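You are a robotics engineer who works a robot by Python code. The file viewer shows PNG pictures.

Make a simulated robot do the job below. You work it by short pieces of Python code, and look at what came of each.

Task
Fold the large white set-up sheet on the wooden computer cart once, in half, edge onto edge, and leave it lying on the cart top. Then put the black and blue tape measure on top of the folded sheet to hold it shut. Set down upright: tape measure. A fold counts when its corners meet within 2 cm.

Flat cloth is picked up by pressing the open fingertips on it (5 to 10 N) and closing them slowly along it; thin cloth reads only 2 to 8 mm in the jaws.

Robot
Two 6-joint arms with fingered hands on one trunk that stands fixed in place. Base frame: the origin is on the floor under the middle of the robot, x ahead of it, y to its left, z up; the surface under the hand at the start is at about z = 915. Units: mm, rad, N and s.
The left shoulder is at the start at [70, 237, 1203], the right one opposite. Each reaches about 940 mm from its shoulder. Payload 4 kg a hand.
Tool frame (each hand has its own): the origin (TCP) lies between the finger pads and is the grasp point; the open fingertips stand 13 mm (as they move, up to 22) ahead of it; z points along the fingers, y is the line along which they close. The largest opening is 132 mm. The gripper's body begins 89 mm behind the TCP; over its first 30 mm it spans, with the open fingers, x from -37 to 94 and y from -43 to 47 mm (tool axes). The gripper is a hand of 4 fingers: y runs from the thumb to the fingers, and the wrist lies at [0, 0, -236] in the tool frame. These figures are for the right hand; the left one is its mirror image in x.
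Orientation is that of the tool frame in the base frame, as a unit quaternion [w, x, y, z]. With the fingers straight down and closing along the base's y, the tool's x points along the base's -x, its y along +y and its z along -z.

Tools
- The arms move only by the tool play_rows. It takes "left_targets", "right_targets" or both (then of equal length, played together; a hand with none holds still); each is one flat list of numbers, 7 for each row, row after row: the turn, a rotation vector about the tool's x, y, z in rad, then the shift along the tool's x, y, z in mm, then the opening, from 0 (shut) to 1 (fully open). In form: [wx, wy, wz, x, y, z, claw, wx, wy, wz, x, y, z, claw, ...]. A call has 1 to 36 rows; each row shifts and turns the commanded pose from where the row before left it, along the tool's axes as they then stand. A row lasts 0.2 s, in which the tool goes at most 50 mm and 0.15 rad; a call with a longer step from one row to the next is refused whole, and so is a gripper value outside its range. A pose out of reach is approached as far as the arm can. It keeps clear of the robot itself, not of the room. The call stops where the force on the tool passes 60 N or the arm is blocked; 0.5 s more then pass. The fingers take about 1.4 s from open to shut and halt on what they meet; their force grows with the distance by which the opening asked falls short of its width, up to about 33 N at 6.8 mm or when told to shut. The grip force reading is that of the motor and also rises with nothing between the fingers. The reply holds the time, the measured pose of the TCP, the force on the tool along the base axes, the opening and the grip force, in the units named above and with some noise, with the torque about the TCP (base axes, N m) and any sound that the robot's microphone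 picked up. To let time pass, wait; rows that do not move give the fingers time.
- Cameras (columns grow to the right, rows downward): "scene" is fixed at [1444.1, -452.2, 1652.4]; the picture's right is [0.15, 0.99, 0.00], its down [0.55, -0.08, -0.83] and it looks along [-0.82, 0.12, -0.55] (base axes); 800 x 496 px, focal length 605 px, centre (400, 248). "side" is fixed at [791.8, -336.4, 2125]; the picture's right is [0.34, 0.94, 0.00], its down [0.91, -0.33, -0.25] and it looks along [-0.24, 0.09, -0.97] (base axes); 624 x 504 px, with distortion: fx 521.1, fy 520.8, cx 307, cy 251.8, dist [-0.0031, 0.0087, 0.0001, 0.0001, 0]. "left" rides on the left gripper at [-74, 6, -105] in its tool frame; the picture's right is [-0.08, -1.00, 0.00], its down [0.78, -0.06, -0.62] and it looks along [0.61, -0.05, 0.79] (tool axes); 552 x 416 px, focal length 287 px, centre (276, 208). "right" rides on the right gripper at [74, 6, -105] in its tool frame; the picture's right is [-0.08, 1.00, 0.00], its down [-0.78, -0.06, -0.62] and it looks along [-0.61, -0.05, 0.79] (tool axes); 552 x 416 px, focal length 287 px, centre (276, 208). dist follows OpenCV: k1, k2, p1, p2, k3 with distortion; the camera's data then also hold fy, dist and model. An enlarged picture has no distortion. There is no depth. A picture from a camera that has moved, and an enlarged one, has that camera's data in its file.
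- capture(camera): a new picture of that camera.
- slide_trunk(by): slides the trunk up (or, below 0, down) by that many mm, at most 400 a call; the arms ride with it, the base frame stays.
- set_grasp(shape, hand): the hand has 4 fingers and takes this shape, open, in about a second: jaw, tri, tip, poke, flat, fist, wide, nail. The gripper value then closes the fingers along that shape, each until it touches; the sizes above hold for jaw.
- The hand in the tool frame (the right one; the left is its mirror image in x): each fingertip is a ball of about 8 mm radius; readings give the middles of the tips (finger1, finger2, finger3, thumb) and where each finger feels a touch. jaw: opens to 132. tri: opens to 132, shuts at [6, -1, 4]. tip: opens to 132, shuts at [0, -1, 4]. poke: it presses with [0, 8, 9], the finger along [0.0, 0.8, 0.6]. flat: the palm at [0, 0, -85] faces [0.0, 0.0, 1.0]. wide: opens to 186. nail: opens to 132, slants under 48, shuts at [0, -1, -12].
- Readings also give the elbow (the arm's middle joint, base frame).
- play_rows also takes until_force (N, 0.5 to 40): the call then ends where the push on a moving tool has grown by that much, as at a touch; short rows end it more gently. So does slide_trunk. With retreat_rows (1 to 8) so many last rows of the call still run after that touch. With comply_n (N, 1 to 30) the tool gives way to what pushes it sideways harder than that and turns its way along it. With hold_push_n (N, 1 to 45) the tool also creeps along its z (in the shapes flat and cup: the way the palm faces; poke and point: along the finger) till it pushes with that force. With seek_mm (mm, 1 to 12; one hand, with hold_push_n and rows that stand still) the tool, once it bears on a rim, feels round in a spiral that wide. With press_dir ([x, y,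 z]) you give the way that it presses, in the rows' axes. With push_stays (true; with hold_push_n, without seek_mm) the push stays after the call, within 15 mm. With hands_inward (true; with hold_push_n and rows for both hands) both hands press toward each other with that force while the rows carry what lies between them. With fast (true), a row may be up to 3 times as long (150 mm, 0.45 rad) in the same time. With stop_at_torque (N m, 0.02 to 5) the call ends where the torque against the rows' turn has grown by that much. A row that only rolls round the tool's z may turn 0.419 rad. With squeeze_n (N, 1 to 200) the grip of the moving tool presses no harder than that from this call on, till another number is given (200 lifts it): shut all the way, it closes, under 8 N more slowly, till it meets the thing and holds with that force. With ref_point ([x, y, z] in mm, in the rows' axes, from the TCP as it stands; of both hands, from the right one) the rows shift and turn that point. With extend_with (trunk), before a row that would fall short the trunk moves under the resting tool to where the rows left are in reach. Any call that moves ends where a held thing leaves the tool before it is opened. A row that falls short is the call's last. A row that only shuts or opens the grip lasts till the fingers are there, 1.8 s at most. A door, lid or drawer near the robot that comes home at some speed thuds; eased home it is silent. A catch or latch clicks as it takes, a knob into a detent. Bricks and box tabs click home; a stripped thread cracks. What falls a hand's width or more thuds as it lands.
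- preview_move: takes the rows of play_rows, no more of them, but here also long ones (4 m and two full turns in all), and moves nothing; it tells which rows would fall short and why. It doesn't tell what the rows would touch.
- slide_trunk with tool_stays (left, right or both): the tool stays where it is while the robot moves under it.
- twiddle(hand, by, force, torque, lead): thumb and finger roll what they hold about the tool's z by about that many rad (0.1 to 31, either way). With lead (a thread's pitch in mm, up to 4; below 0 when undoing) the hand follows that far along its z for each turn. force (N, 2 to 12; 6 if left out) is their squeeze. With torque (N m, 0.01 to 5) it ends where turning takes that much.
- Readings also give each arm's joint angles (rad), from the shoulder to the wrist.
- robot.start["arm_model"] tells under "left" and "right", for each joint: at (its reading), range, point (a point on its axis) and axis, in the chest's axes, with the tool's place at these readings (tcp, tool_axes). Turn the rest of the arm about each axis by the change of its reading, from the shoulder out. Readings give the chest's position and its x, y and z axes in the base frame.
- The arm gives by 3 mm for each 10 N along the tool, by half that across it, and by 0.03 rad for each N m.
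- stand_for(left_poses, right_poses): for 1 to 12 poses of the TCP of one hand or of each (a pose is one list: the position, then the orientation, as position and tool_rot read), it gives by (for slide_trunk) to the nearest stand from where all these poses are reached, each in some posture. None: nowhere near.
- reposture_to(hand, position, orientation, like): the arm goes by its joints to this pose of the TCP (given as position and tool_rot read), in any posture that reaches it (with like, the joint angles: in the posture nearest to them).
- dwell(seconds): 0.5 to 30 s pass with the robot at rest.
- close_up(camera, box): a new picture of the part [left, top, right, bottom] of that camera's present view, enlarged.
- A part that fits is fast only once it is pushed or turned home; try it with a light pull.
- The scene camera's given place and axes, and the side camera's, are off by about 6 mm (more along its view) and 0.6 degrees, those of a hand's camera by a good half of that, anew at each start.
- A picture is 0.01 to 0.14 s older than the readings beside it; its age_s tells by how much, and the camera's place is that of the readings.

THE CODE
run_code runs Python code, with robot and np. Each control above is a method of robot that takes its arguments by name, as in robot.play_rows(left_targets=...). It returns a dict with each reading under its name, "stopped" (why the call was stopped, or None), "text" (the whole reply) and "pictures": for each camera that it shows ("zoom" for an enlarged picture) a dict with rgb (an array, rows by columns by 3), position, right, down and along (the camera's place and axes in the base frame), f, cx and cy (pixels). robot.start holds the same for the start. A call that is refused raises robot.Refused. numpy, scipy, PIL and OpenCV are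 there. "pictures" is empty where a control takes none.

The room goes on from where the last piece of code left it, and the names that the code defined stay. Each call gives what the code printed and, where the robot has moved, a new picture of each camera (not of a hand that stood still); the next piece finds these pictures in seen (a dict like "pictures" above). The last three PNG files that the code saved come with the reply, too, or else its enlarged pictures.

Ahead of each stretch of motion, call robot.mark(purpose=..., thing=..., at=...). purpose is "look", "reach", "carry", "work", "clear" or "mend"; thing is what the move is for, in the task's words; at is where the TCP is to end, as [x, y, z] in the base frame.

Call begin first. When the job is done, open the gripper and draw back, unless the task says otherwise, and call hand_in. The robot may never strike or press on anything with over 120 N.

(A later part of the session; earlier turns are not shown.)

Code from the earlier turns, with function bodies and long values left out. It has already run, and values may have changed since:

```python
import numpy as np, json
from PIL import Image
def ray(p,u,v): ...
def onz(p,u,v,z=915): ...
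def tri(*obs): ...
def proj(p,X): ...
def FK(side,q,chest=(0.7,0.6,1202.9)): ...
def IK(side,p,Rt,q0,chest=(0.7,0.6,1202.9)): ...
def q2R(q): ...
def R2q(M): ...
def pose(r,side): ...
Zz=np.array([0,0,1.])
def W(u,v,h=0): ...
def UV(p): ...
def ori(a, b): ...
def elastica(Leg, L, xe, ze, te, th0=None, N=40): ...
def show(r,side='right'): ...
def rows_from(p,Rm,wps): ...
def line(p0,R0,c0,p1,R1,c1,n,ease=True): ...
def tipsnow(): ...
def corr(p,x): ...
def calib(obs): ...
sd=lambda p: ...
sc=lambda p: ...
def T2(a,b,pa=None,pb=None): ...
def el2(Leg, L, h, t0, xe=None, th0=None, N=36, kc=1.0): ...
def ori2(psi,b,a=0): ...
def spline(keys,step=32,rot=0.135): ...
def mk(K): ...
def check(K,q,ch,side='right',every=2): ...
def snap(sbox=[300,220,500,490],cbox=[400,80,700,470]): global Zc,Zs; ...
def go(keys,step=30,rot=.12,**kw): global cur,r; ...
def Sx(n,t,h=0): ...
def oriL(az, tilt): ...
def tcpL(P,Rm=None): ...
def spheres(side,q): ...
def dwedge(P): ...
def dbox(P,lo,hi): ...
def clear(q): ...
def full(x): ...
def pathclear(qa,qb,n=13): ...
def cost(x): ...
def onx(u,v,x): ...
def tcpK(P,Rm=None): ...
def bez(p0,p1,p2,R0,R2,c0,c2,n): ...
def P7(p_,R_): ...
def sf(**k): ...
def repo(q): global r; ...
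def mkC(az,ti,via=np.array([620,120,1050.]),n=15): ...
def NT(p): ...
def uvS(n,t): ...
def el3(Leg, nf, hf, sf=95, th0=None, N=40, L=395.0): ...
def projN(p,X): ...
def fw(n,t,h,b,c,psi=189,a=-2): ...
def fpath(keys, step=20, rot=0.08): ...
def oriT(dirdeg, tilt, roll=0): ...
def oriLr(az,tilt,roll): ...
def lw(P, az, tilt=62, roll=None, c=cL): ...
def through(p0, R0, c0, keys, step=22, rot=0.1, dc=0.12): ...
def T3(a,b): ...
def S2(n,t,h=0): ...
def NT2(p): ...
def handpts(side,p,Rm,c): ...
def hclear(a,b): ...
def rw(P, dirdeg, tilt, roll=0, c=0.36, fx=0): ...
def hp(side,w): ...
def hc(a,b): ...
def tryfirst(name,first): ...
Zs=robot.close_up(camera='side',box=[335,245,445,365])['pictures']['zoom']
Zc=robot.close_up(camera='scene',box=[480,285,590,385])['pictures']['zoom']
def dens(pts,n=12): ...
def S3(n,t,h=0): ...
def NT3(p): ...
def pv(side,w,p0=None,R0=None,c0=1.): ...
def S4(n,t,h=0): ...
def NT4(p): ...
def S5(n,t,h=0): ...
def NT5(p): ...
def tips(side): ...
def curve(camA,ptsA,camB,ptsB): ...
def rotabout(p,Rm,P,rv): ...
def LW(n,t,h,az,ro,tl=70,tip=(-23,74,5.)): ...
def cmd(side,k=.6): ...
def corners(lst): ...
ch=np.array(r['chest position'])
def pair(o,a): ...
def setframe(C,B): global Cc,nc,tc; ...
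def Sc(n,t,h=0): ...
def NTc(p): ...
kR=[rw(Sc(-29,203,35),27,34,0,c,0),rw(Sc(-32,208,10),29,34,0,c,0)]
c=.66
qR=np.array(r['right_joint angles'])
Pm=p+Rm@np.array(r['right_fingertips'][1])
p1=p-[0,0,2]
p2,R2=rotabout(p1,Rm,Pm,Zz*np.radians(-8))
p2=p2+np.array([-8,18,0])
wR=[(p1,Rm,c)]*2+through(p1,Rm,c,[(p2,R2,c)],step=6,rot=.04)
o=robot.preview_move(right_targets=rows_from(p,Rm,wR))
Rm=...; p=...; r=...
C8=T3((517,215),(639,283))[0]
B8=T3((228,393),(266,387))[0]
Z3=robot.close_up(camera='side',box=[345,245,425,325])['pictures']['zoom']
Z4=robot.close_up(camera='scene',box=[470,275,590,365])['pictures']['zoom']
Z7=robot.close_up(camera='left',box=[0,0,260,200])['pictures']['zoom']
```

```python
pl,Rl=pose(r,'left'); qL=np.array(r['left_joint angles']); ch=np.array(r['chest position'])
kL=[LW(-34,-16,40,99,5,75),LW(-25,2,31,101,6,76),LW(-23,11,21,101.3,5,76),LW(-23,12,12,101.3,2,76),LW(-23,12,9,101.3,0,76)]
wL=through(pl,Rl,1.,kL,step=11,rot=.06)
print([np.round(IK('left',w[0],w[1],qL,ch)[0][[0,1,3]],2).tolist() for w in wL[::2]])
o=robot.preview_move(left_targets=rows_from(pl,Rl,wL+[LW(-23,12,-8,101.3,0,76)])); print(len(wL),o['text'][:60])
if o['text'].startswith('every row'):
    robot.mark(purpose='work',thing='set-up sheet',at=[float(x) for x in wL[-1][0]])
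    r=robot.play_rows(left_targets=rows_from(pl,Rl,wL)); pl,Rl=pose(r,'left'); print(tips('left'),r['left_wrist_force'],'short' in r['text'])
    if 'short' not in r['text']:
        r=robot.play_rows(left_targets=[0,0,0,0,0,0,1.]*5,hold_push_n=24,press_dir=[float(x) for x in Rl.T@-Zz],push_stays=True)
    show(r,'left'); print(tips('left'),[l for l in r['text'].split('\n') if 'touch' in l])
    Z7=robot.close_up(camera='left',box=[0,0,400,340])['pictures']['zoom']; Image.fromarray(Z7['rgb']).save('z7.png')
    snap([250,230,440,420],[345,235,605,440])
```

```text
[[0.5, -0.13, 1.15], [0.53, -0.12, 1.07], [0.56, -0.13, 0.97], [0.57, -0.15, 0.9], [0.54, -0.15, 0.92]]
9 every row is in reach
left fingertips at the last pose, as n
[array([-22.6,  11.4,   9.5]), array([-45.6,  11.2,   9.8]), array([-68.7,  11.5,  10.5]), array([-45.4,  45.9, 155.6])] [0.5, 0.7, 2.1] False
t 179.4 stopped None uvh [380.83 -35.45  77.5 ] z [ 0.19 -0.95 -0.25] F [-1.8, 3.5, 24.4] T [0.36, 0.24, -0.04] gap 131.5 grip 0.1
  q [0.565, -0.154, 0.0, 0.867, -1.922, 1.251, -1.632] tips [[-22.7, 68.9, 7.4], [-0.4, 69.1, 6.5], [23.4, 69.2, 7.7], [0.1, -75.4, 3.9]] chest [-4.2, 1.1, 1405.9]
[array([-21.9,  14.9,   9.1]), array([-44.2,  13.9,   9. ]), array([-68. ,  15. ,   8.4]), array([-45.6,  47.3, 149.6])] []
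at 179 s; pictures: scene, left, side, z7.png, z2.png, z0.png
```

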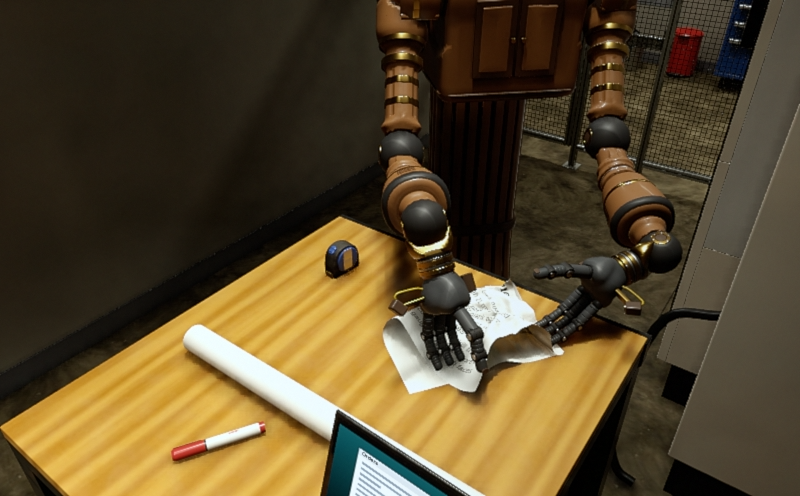

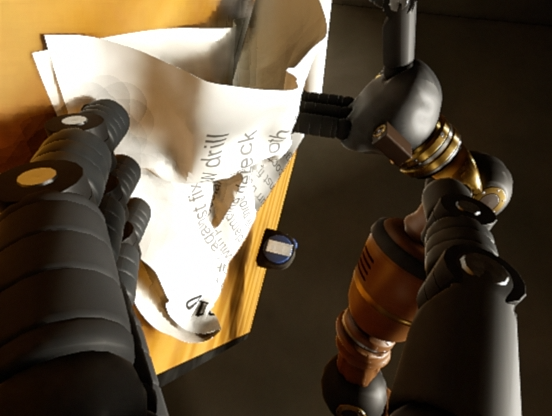

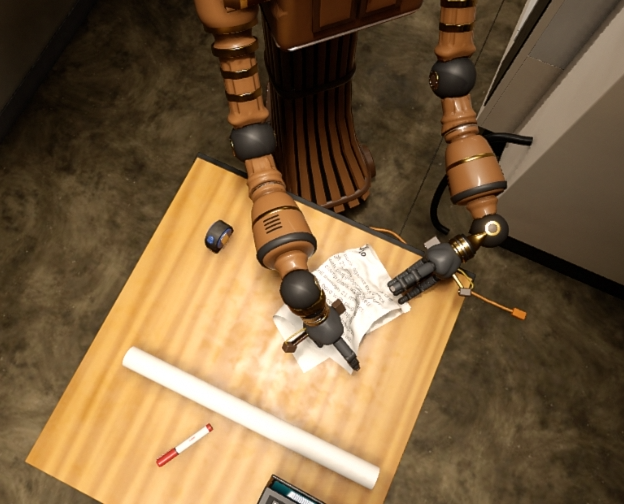

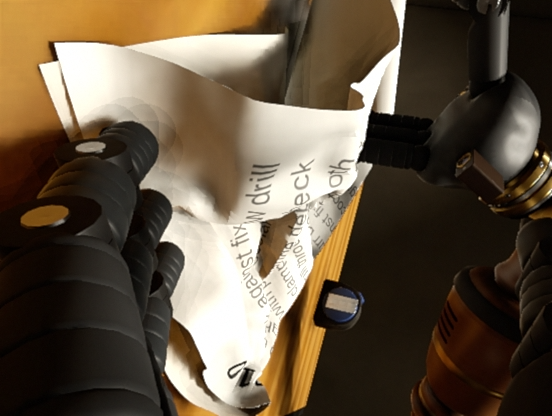

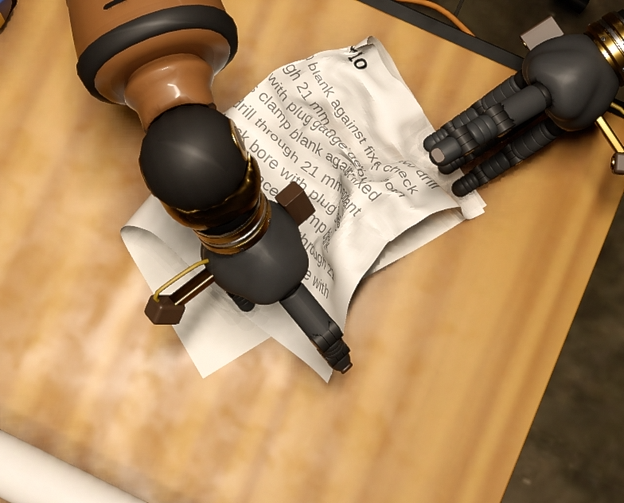

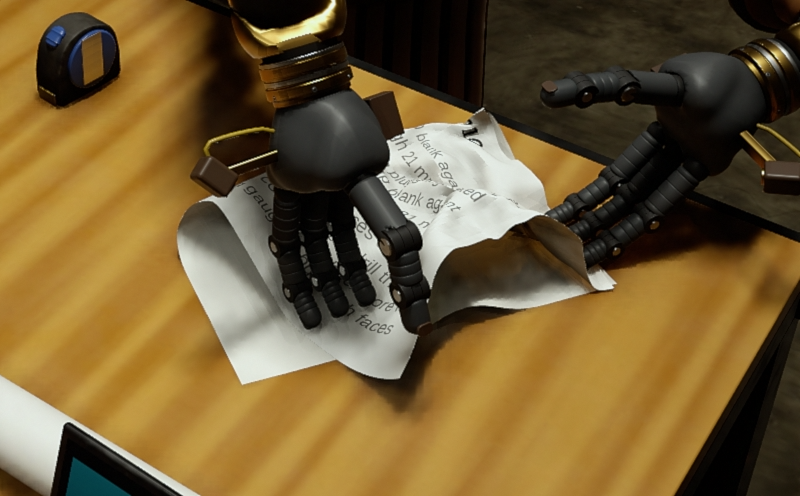

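```python
p,Rm=pose(r,'right'); c=.66; qR=np.array(r['right_joint angles'])
Pm=p+Rm@np.array(r['right_fingertips'][1]); print(NTc(Pm))
def Rmove(dn,dt,yaw,dz=0):
    a,b=rotabout(p,Rm,Pm,Zz*np.radians(yaw)); return a+dn*nc+dt*tc+dz*Zz,b,c
for k in ((-30,42,-10),(-61,66,-18),(-61,66,-14)):
    w=Rmove(*k); q=IK('right',*w[:2],qR,ch); print(k,np.round(q[0],3),round(q[1],1))
wR=through(p+[0,0,1],Rm,c,[Rmove(-12,22,-4.5,1),Rmove(-32,44,-10,1)],step=8,rot=.04)
o=robot.preview_move(right_targets=rows_from(p,Rm,wR)); print(len(wR),o['text'][:100])
if o['text'].startswith('every row'):
    robot.mark(purpose='work',thing='set-up sheet',at=[float(x) for x in Rmove(-61,66,-16)[0]])
    r=robot.play_rows(right_targets=rows_from(p,Rm,wR),hold_push_n=3,press_dir=[float(x) for x in Rm.T@-Zz],push_stays=True)
    p,Rm=pose(r,'right'); print(tips('right'),r['right_wrist_force'],r['left_wrist_force'],r['left_wrist_torque'],'short' in r['text'])
    snap([250,230,440,420],[345,235,605,440])
```

```text
[-37.85 205.15   8.82]
(-30, 42, -10) [ 0.46  0.18  0.    1.34 -2.83  1.23 -0.24] 0.0
(-61, 66, -18) [ 0.38  0.24  0.    1.45 -2.86  1.25 -0.08] 0.1
(-61, 66, -14) [ 0.38  0.25  0.    1.44 -2.81  1.25 -0.16] 0.0
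9 every row is in reach
right fingertips at the last pose, as now bent (base frame): [[687.0, -328.0, 
[array([-69.2, 271.5,   8.5]), array([-68.6, 248.9,   9.3]), array([-70.2, 226.1,   8.7]), array([ 15.5, 249.5,  69. ])] [0.3, 1.2, 4.6] [0.1, -3.5, 21.9] [-0.06, 0.04, -0.07] False
at 182 s; pictures: scene, right, left, side, z2.png, z0.png
```

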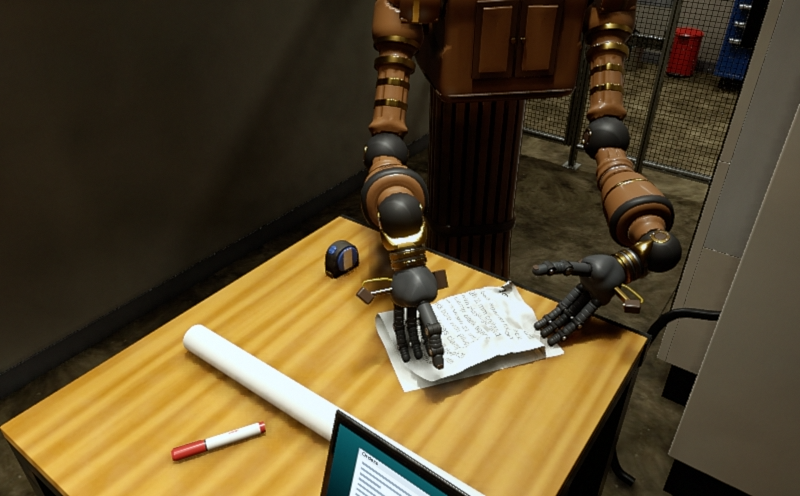

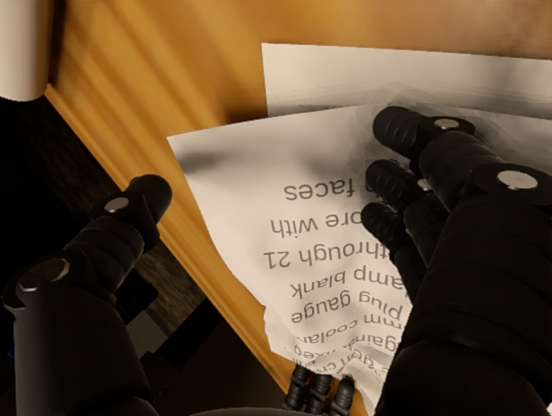

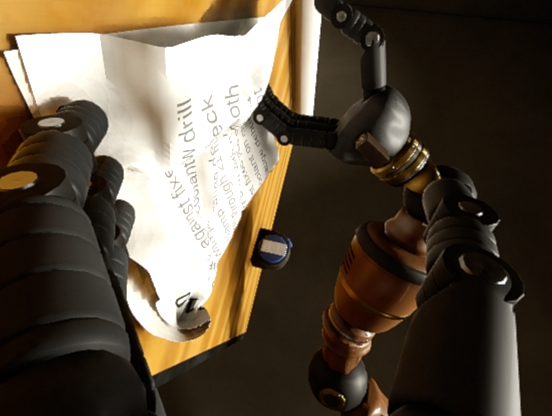

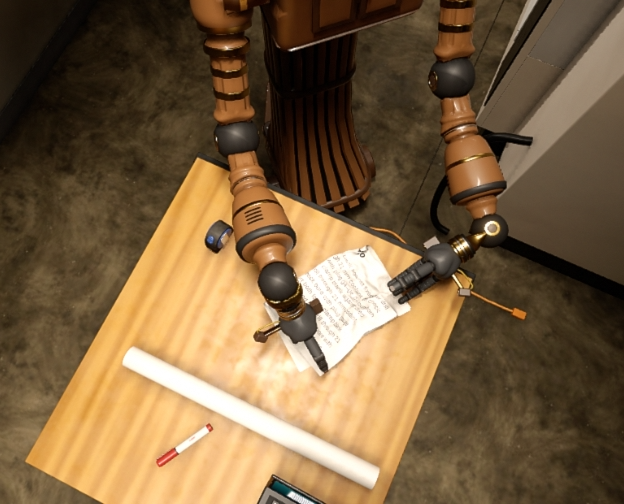

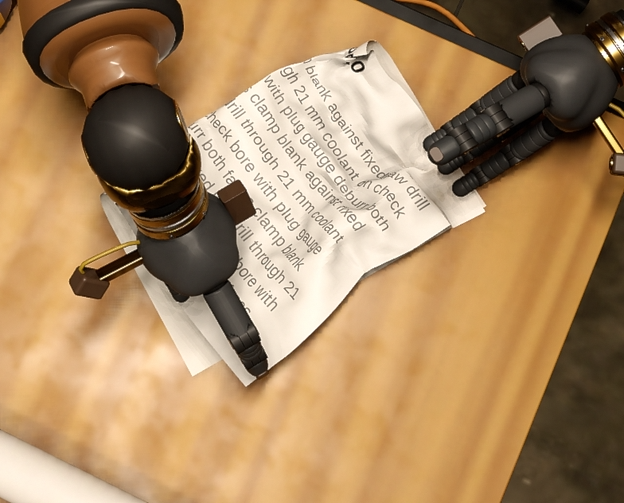

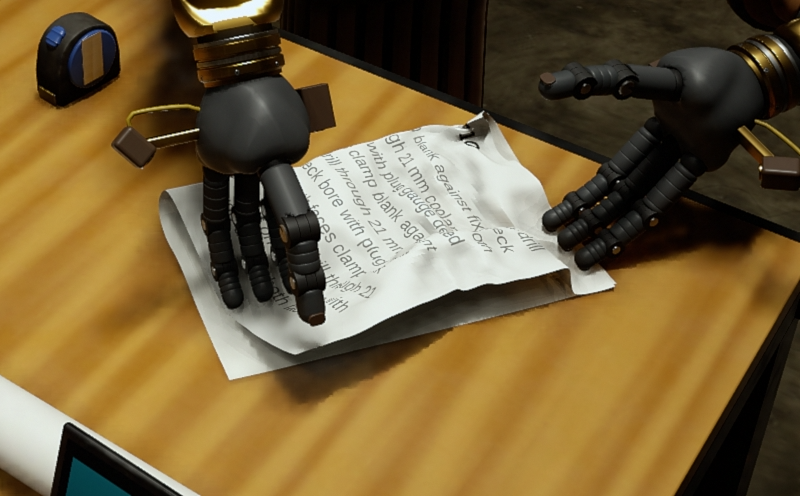

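```python
K=corners([('C',(485,208),(617,286)),('D',(482,214),(614,289)),('B',(192,376),(229,380)),('A',(247,386),(296,355)),('loopB',(101,196),(160,198)),('notch',(362,277),(457,291))])
Z5=robot.close_up(camera='right',box=[140,20,552,330])['pictures']['zoom']; Image.fromarray(Z5['rgb']).save('z5.png')
print('A side edge (right cam)',[np.round(NTc(onz(seen['right'],*a,915+h))) for a,h in [((370,105),3),((480,112),6),((550,116),12)]],'lower side',[np.round(NTc(onz(seen['right'],*a,916))) for a in [(262,43),(400,50),(550,59)]])
```

```text
C [2.6 5.3 0.9] 0.4
D [ 5.9 10.7  2.5] 0.8
B [ -6.6 301.9   0.8] 0.0
A [ 25.1 267.4  43. ] 0.2
loopB [-178.4  293.2   22.4] 1.6
notch [ -1.5 136.2  33.9] 0.1
A side edge (right cam) [array([-56., 280.,   3.]), array([-96., 283.,   6.]), array([-113.,  286.,   12.])] lower side [array([ -0., 303.,   1.]), array([-64., 301.,   1.]), array([-109.,  299.,    1.])]
at 182 s; pictures: z5.png
```

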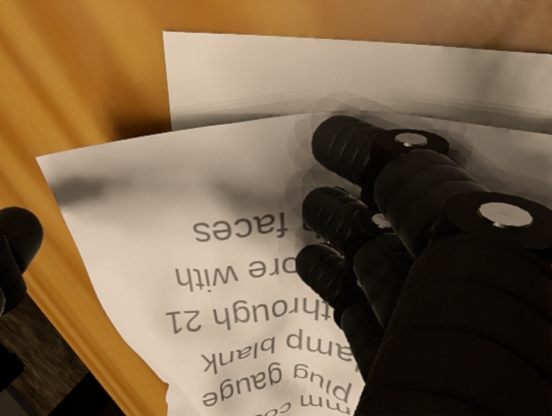

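```python
p,Rm=pose(r,'right'); Pm=p+Rm@np.array(r['right_fingertips'][1])
w=Rmove(-47,26,-5); print(np.round(IK('right',*w[:2],qR,ch)[0],3))
wR=through(p,Rm,c,[Rmove(-22,15,-3),w],step=8,rot=.04)
o=robot.preview_move(right_targets=rows_from(p,Rm,wR)); print(len(wR),o['text'][:100])
if o['text'].startswith('every row'):
    robot.mark(purpose='work',thing='set-up sheet',at=[float(x) for x in w[0]])
    r=robot.play_rows(right_targets=rows_from(p,Rm,wR),hold_push_n=4,press_dir=[float(x) for x in Rm.T@-Zz],push_stays=True)
    p,Rm=pose(r,'right'); print(tips('right'),r['right_wrist_force'],r['left_wrist_force'],r['left_wrist_torque'],'short' in r['text'])
    snap([240,225,430,415],[335,230,595,440])
```

```text
[ 0.33  0.28  0.    1.52 -2.8   1.26 -0.11]
8 every row is in reach
right fingertips at the last pose, as now bent (base frame): [[643.0, -363.0, 
[array([-119.3,  296.8,    9.5]), array([-115.3,  273.5,    9.7]), array([-114.6,  250.8,   10.8]), array([-31.6, 281.8,  68.8])] [1.9, 0.9, 3.3] [-1.1, -0.7, 25.0] [0.1, 0.27, -0.07] False
at 185 s; pictures: scene, right, side, z2.png, z0.png
```

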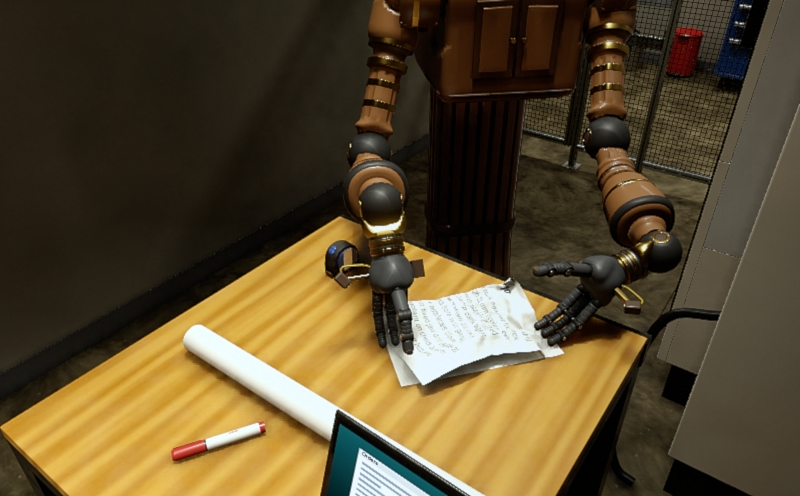

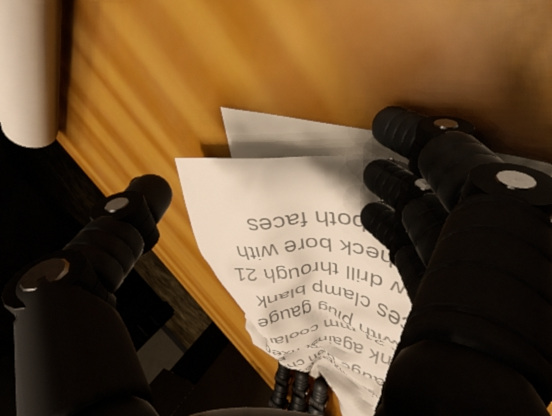

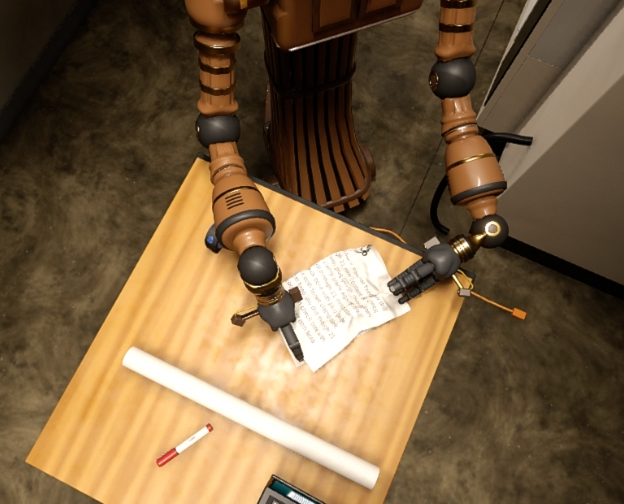

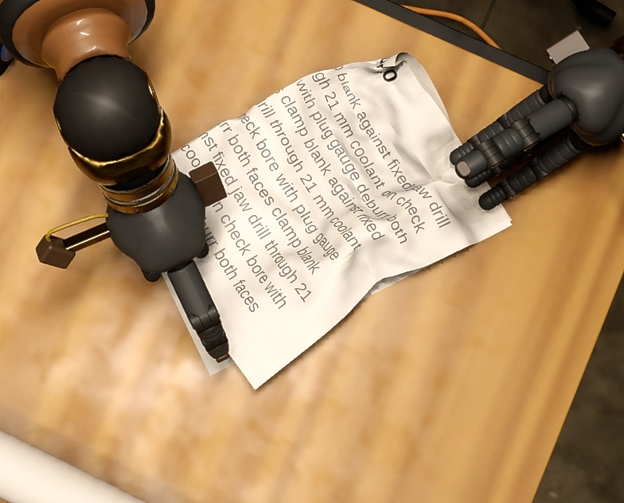

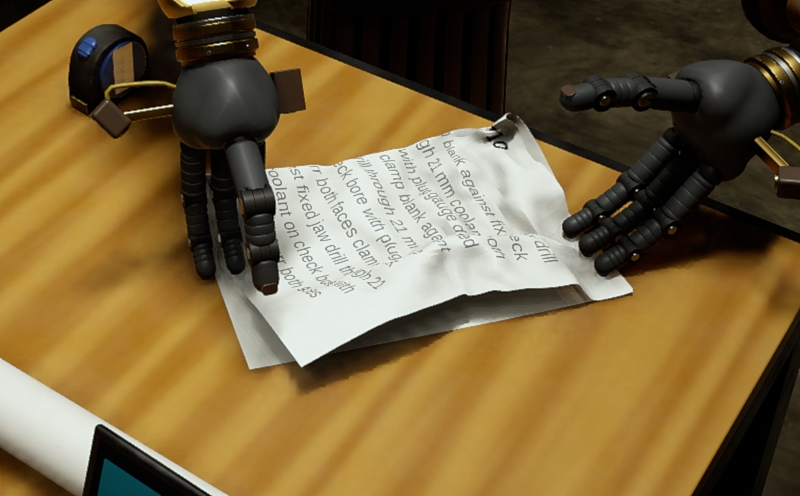

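```python
K=corners([('C',(512,218),(633,292)),('D',(509,225),(631,294)),('B',(211,375),(250,369)),('A',(255,389),(302,367)),('notch',(368,294),(465,294)),('knot',(403,52),(512,113))])
Z5=robot.close_up(camera='right',box=[140,20,552,330])['pictures']['zoom']; Image.fromarray(Z5['rgb']).save('z5.png')
Z7=robot.close_up(camera='left',box=[0,0,400,380])['pictures']['zoom']; Image.fromarray(Z7['rgb']).save('z7.png')
print('A side edge (right cam)',[np.round(NTc(onz(seen['right'],*a,915+h))) for a,h in [((365,156),3)]],'lower side',[np.round(NTc(onz(seen['right'],*a,916))) for a in [(220,108),(370,131),(550,162)]])
print('fold',[np.round(NTc(onz(sd(Zs),*a,915+h))) for a,h in [((172,152),20),((230,122),20),((270,90),15),((320,67),8),((370,60),20)]])
```

```text
C [-0.4  3.3 -3.5] 0.8
D [3.9 9.3 0.2] 0.1
B [-20.4 301.5   0.5] 0.3
A [  9.7 275.4  22.7] 0.1
notch [ -6.2 149.5  35.7] 3.9
knot [-170.1   17.5   49.2] 1.9
A side edge (right cam) [array([-103.,  283.,    3.])] lower side [array([-11., 302.,   1.]), array([-104.,  294.,    1.]), array([-168.,  288.,    1.])]
fold [array([-202.,  233.,   20.]), array([-199.,  175.,   20.]), array([-207.,  129.,   15.]), array([-203.,   78.,    8.]), array([-183.,   38.,   20.])]
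at 185 s; pictures: z5.png, z7.png
```

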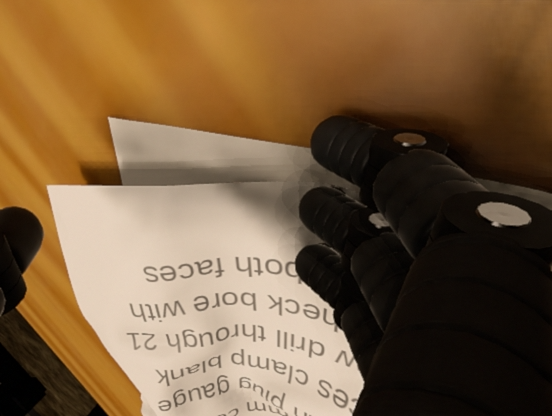

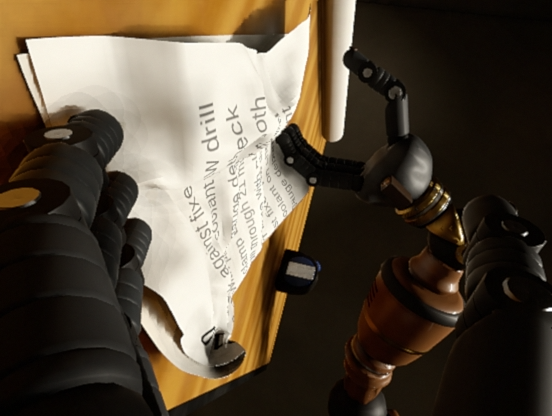

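```python
pl,Rl=pose(r,'left'); oL=hp('left',(pl,Rl,1.)); qR=np.array(r['right_joint angles']); print(tips('left'))
for tt in (85,100,115):
  for d,t_,cc in ((40,34,.66),(50,32,.66),(45,36,.5),(55,34,.4)):
    o=[]
    for h in (45,8):
        w=rw(Sc(-27,tt,h),d,t_,0,cc,0); q=IK('right',w[0],w[1],qR,ch); o.append((round(q[0][4],2),round(q[1],1),pair(oL,hp('right',w))))
    print(tt,d,t_,cc,o)
Z3=robot.close_up(camera='side',box=[290,250,420,380])['pictures']['zoom']; Image.fromarray(Z3['rgb']).save('z3.png')
Z4=robot.close_up(camera='scene',box=[400,300,580,400])['pictures']['zoom']; Image.fromarray(Z4['rgb']).save('z4.png')
_=curve(sd(Zs),[(490,234),(474,243),(455,250),(420,267),(385,281),(368,294),(340,320),(300,352)],sc(Zc),[(631,294),(592,303),(578,285),(540,287),(500,291),(465,294),(430,307),(380,328),(340,346),(302,367)])
```

```text
[array([-22.6,  13.5,   7.6]), array([-44.9,  13.2,   8.1]), array([-69.1,  13.1,   8.1]), array([-45.9,  46.8, 153.9])]
85 40 34 0.66 [(np.float64(-2.86), np.float64(0.0), (-3, 27, 36)), (np.float64(-2.85), np.float64(0.0), (-3, 27, 36))]
85 50 32 0.66 [(np.float64(-2.8), np.float64(0.0), (-2, 27, 36)), (np.float64(-2.79), np.float64(0.0), (-3, 27, 36))]
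85 45 36 0.5 [(np.float64(-2.76), np.float64(0.0), (4, 27, 36)), (np.float64(-2.75), np.float64(0.0), (8, 27, 36))]
85 55 34 0.4 [(np.float64(-2.69), np.float64(0.0), (9, 27, 36)), (np.float64(-2.69), np.float64(0.0), (14, 27, 36))]
100 40 34 0.66 [(np.float64(-2.83), np.float64(0.0), (11, 27, 36)), (np.float64(-2.82), np.float64(0.0), (7, 27, 40))]
100 50 32 0.66 [(np.float64(-2.77), np.float64(0.0), (12, 27, 36)), (np.float64(-2.76), np.float64(0.0), (11, 27, 36))]
100 45 36 0.5 [(np.float64(-2.73), np.float64(0.0), (19, 27, 36)), (np.float64(-2.72), np.float64(0.0), (22, 27, 36))]
100 55 34 0.4 [(np.float64(-2.66), np.float64(0.0), (24, 27, 36)), (np.float64(-2.66), np.float64(0.0), (28, 27, 36))]
115 40 34 0.66 [(np.float64(-2.8), np.float64(0.0), (25, 27, 40)), (np.float64(-2.79), np.float64(0.0), (19, 27, 40))]
115 50 32 0.66 [(np.float64(-2.74), np.float64(0.0), (26, 27, 36)), (np.float64(-2.73), np.float64(0.0), (23, 27, 40))]
115 45 36 0.5 [(np.float64(-2.7), np.float64(0.0), (33, 27, 36)), (np.float64(-2.69), np.float64(0.0), (36, 27, 36))]
115 55 34 0.4 [(np.float64(-2.64), np.float64(0.0), (39, 27, 36)), (np.float64(-2.63), np.float64(0.0), (42, 27, 36))]
(490, 234) [ 1.9 27.8 -1.2] 0.1
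(474, 243) [ 1.5 45.7  6. ] 0.1
(455, 250) [-1.6 66.7 21.5] 0.2
(420, 267) [ -4.6 101.2  26.7] 0.2
(385, 281) [-10.1 133.9  28.2] 0.2
(368, 294) [ -8.  152.3  31.3] 0.2
(340, 320) [ -1.6 184.5  33.6] 0.2
(300, 352) [  3.4 227.3  30.5] 0.2
at 185 s; pictures: z3.png, z4.png
```

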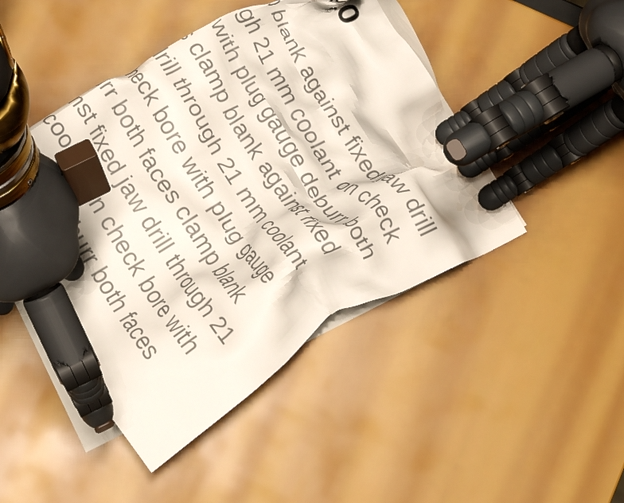

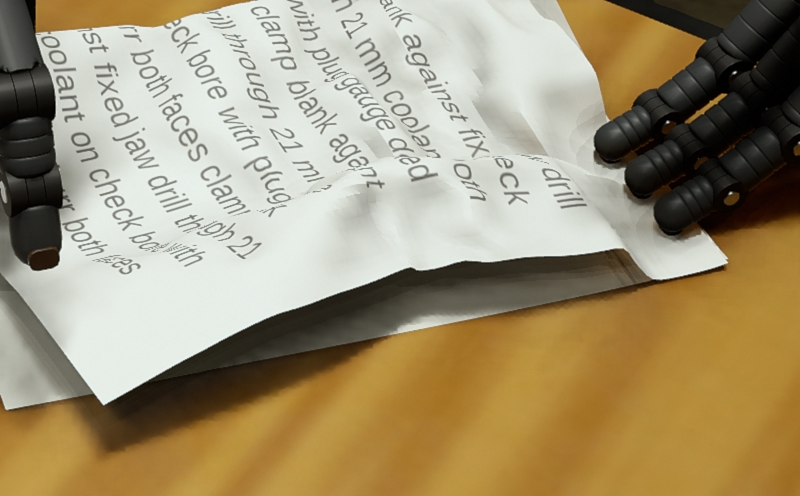

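```python
p,Rm=cmd('right'); c=.55
kR=[rw(Sc(-112,266,42),9,34,0,.64,0),rw(Sc(-75,205,66),24,35,0,.58,0),rw(Sc(-40,125,62),42,35,0,c,0),rw(Sc(-32,106,40),45,35,0,c,0),rw(Sc(-32,112,20),45,35,0,c,0),rw(Sc(-32,122,10),44,35,0,c,0)]
wR=through(p,Rm,.66,kR,step=22,rot=.1)
w1=wR[-1]
kR2=[rw(Sc(-33,150,7),40,35,0,c,0),rw(Sc(-36,200,7),33,35,0,c,0),rw(Sc(-40,262,7),24,35,0,c,0)]
w0=(w1[0]-[0,0,3]+2*tc,w1[1],c); wR2=[w0]+through(*w0,kR2,step=12,rot=.05)
g=[pair(oL,hp('right',b))[0] for b in wR]; print(g)
o=robot.preview_move(right_targets=rows_from(p,Rm,wR+wR2)); print(len(wR),len(wR2),o['text'][:100])
if o['text'].startswith('every row') and min(g)>12:
    robot.mark(purpose='work',thing='set-up sheet',at=[float(x) for x in wR2[-1][0]])
    r=robot.play_rows(right_targets=rows_from(p,Rm,wR)); print(tips('right'),r['right_wrist_force'],'short' in r['text'])
    if 'short' not in r['text'] and not r['stopped']:
        r=robot.play_rows(right_targets=rows_from(w1[0],w1[1],wR2),hold_push_n=8,press_dir=[float(x) for x in w1[1].T@-Zz],push_stays=True)
    p,Rm=pose(r,'right'); print(tips('right'),r['right_wrist_force'],r['left_wrist_force'],r['left_wrist_torque'],'short' in r['text'])
    Z7=robot.close_up(camera='left',box=[0,0,400,380])['pictures']['zoom']; Image.fromarray(Z7['rgb']).save('z7.png')
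    snap([240,225,430,415],[335,230,595,440])
```

```text
[170, 166, 160, 147, 131, 116, 101, 85, 67, 50, 32, 22, 31, 39]
14 15 every row is in reach
right fingertips at the last pose, as now bent (base frame): [[719.0, -336.0, 
[array([-18.4, 139.9,  10. ]), array([-30.1, 120.2,  11.6]), array([-43.1, 101.1,  11.4]), array([30.6, 82.5, 62.2])] [-2.7, 2.0, 5.4] False
[array([-34.2, 283.2,   8.5]), array([-39.2, 260.4,   9.5]), array([-45.5, 238.7,   8.6]), array([ 32.2, 245.5,  62.3])] [-0.7, 6.0, 7.3] [-0.1, -1.3, 22.6] [0.05, 0.11, -0.06] False
at 192 s; pictures: scene, right, side, z7.png, z2.png, z0.png
```

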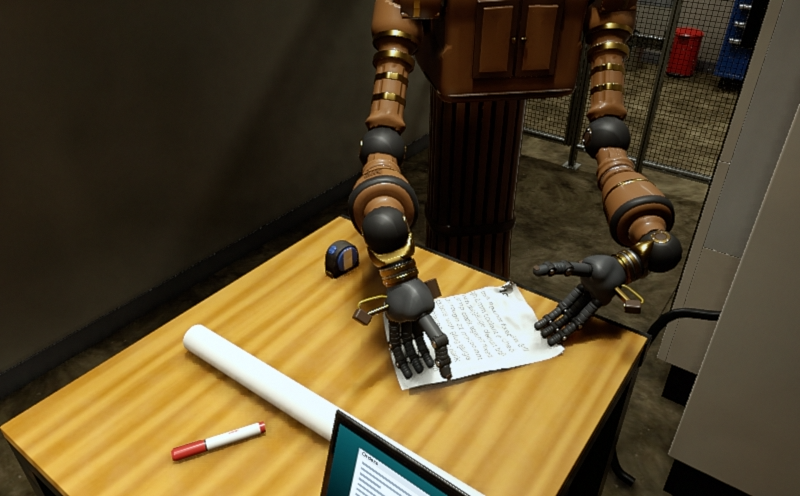

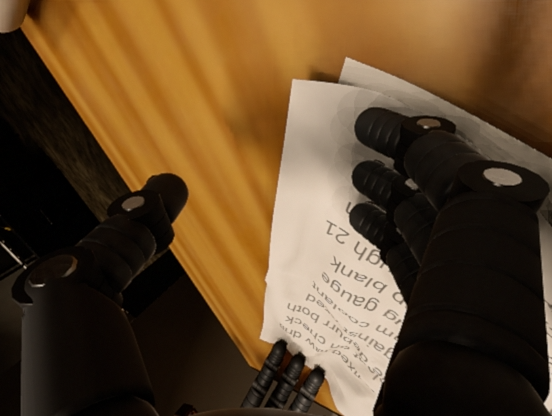

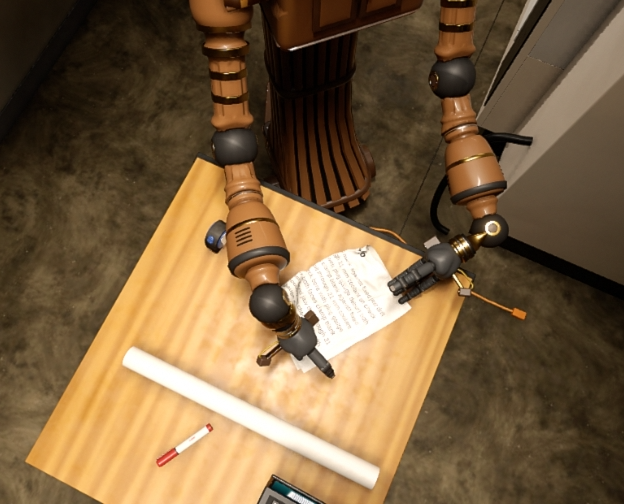

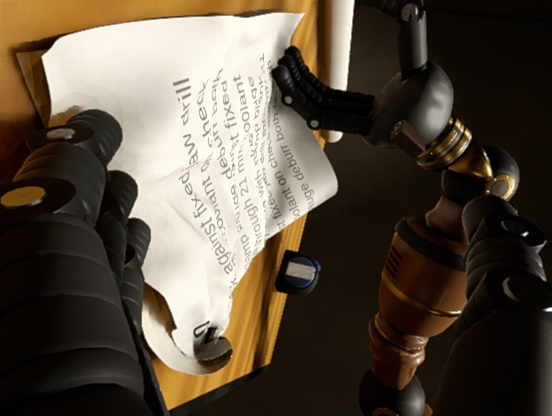

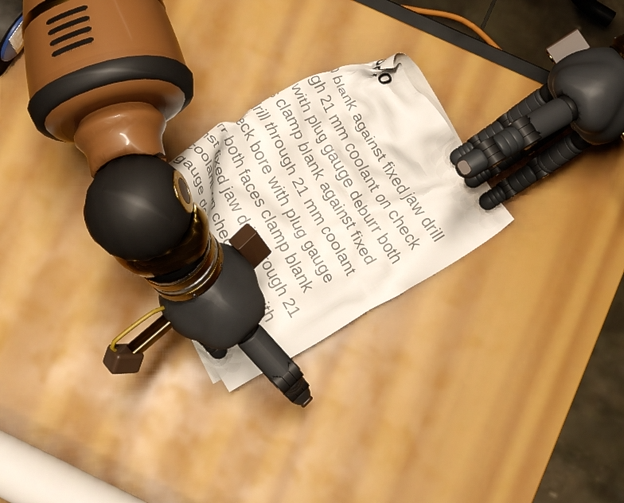

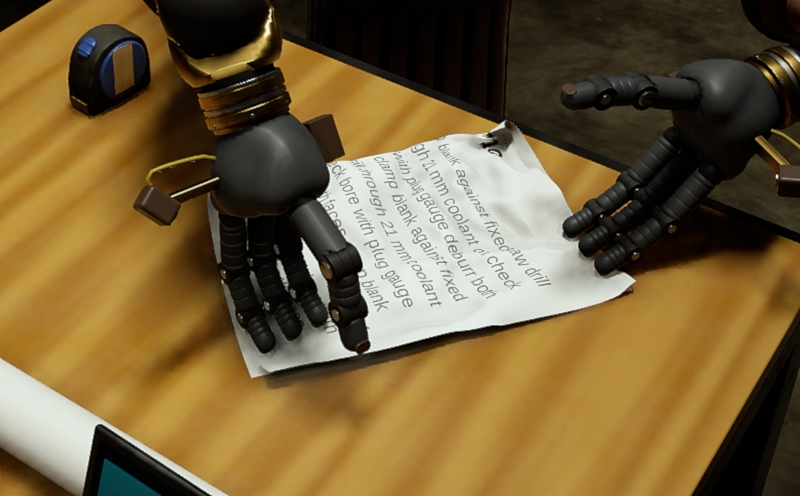

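```python
K=corners([('C',(514,219),(633,291)),('D',(513,219),(636,280)),('B',(213,384),(252,377)),('A',(229,391),(272,372)),('knot',(400,53),(508,120))])
print('A-B',np.round(NTc(K['A'])-NTc(K['B']),1),np.linalg.norm(K['A']-K['D']))
Z5=robot.close_up(camera='right',box=[250,30,552,260])['pictures']['zoom']; Image.fromarray(Z5['rgb']).save('z5.png')
Z8=robot.close_up(camera='left',box=[200,60,380,300])['pictures']['zoom']; Image.fromarray(Z8['rgb']).save('z8.png')
Z4=robot.close_up(camera='scene',box=[370,300,450,400])['pictures']['zoom']; Image.fromarray(Z4['rgb']).save('z4.png')
print('fold',[np.round(NTc(onz(sd(Zs),*a,915+h))) for a,h in [((195,148),30),((235,120),20),((270,88),15),((320,68),8),((370,60),20)]])
```

```text
C [ 1.   3.6 -1.1] 1.7
D [ 1.7  5.8 11.1] 0.2
B [-12.8 303.4   0.8] 0.3
A [ -0.1 294.2  14.9] 0.9
knot [-172.4   18.6   40.8] 2.3
A-B [12.7 -9.2 14.2] 288.4349297231161
fold [array([-193.,  214.,   30.]), array([-199.,  170.,   20.]), array([-209.,  128.,   15.]), array([-203.,   78.,    8.]), array([-183.,   38.,   20.])]
at 192 s; pictures: z5.png, z8.png, z4.png
```

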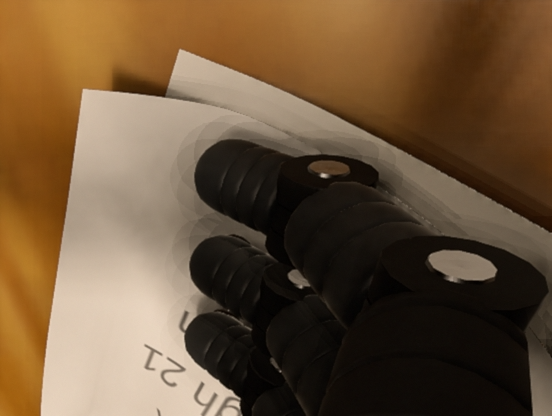

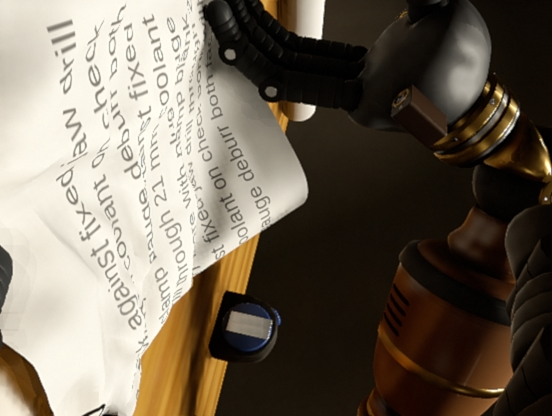

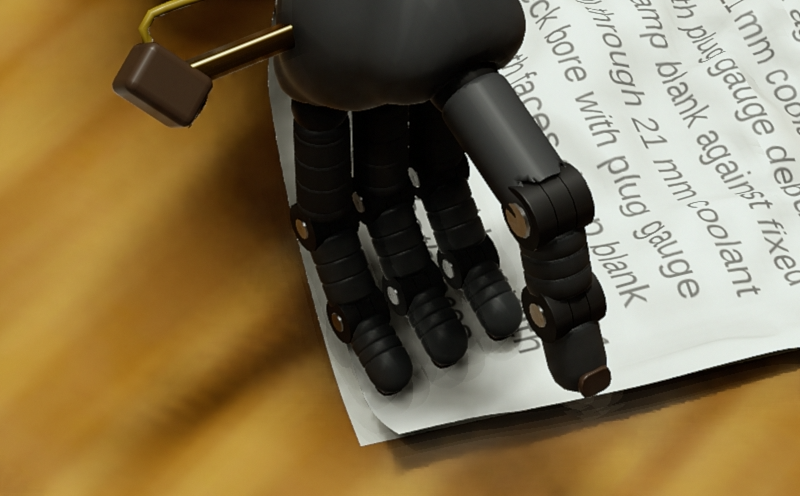

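```python
p,Rm=cmd('right'); c=.55
kR=[rw(Sc(-44,260,36),22,35,0,c,0),rw(Sc(-85,260,70),15,35,0,c,0),rw(Sc(-138,260,76),10,35,0,c,0)]
wR=through(p,Rm,c,kR,step=20,rot=.1)
o=robot.preview_move(right_targets=rows_from(p,Rm,wR)); print(len(wR),o['text'][:100])
if o['text'].startswith('every row'):
    robot.mark(purpose='work',thing='set-up sheet',at=[float(x) for x in wR[-1][0]])
    r=robot.play_rows(right_targets=rows_from(p,Rm,wR)); p,Rm=pose(r,'right'); print(tips('right'),r['right_wrist_force'],'short' in r['text'])
    Z7=robot.close_up(camera='left',box=[0,0,400,380])['pictures']['zoom']; Image.fromarray(Z7['rgb']).save('z7.png')
    snap([240,225,430,415],[335,230,595,440])
```

```text
8 every row is in reach
right fingertips at the last pose, as now bent (base frame): [[622.0, -354.0, 
[array([-136.8,  287.5,   70.4]), array([-135.1,  264.4,   68.2]), array([-135.7,  241.6,   69.7]), array([-63.7, 265.3, 122.5])] [0.6, 0.3, 0.1] False
at 195 s; pictures: scene, right, side, z7.png, z2.png, z0.png
```

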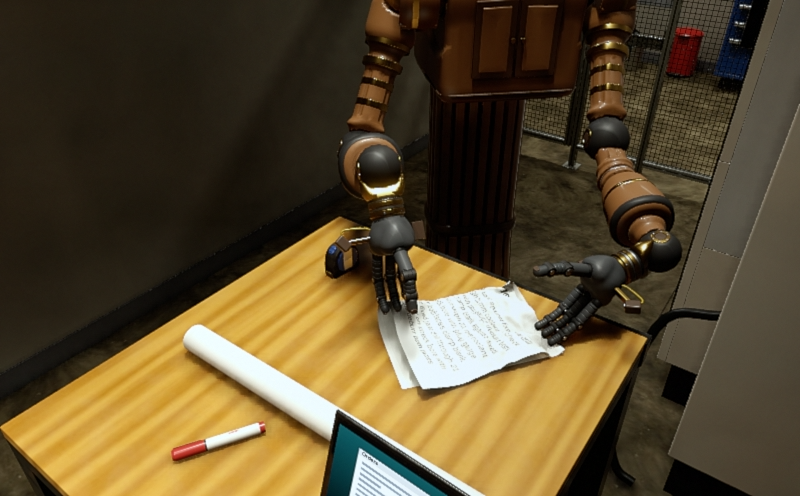

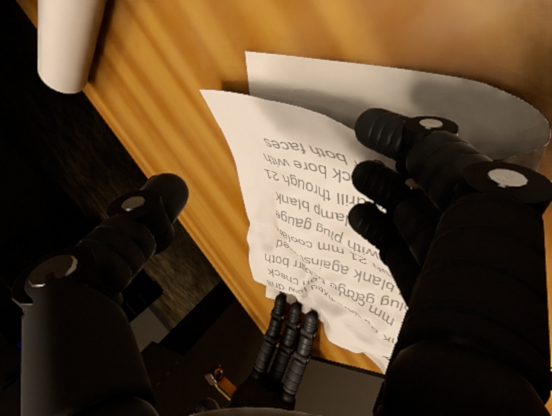

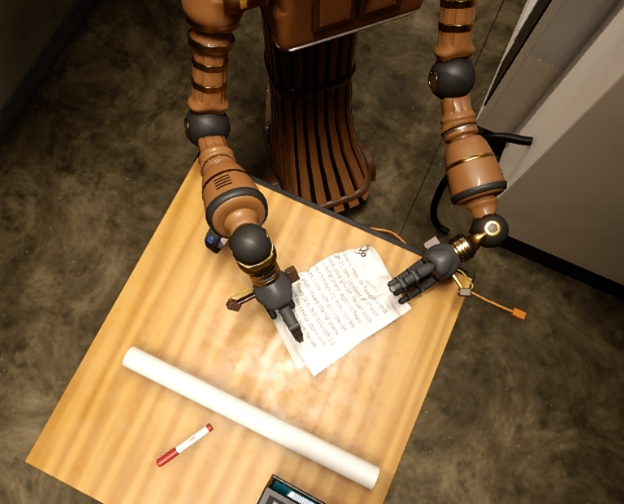

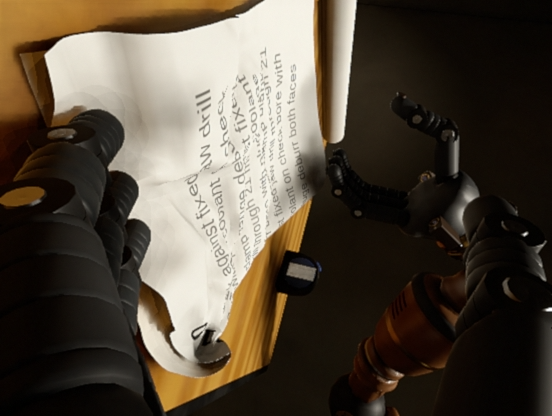

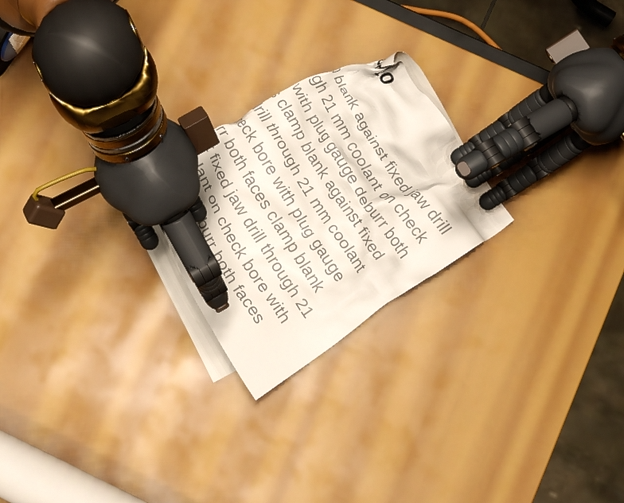

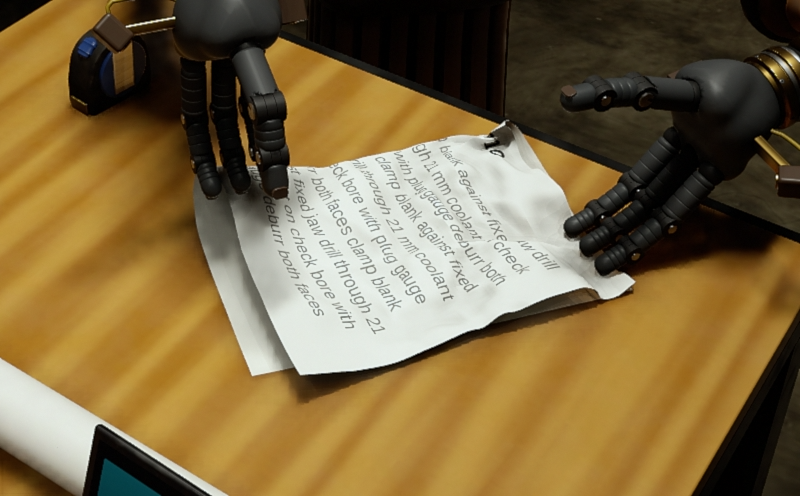

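```python
K=corners([('C',(514,219),(633,291)),('D',(513,219),(636,280)),('B',(213,383),(252,376)),('A',(256,400),(299,375))])
print('A-B',np.round(NTc(K['A'])-NTc(K['B']),1),np.linalg.norm(K['A']-K['D']))
_=curve(sd(Zs),[(490,238),(470,250),(430,276),(395,296),(380,307),(340,333),(300,362)],sc(Zc),[(636,280),(620,296),(600,299),(592,289),(570,291),(535,302),(505,314),(480,330),(440,347),(400,362),(350,373),(299,375)])
print('A side');_=curve(sd(Zs),[(245,385),(228,358),(205,322),(180,283),(160,250)],sc(Zc),[(299,375),(280,340),(262,302),(245,260),(235,220),(228,195)])
print('low side',[np.round(NTc(onz(sd(Zs),*a,916))) for a in [(190,335),(165,285),(150,255)]])
Z5=robot.close_up(camera='right',box=[330,40,552,260])['pictures']['zoom']; Image.fromarray(Z5['rgb']).save('z5.png')
Z8=robot.close_up(camera='left',box=[190,100,380,300])['pictures']['zoom']; Image.fromarray(Z8['rgb']).save('z8.png')
Z4=robot.close_up(camera='scene',box=[365,270,455,360])['pictures']['zoom']; Image.fromarray(Z4['rgb']).save('z4.png')
```

```text
C [ 1.   3.6 -1.1] 1.7
D [ 1.7  5.8 11.1] 0.2
B [-13.6 303.1   0.9] 0.2
A [ 17.6 280.   24.5] 0.6
A-B [ 31.2 -23.   23.6] 274.99941109984604
(490, 238) [ 4.9 31.   4. ] 0.1
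(470, 250) [ 5.2 54.9 19.8] 0.2
(430, 276) [ 6.  97.3 20.4] 0.2
(395, 296) [  4.7 130.4   9.1] 0.1
(380, 307) [  5.9 146.2   5.7] 0.1
(340, 333) [  6.7 187.1  -0.2] 0.1
(300, 362) [  9.9 229.9   3.9] 0.2
A side
(245, 385) [  2.6 281.   25.1] 0.0
(228, 358) [-23.8 281.9  27.9] 0.0
(205, 322) [-58.7 283.5  38.1] 0.0
(180, 283) [-94.5 285.5  66.6] 0.0
(160, 250) [-125.1  283.8   71.1] 2.4
low side [array([-59., 300.,   1.]), array([-107.,  296.,    1.]), array([-136.,  295.,    1.])]
at 195 s; pictures: z5.png, z8.png, z4.png
```

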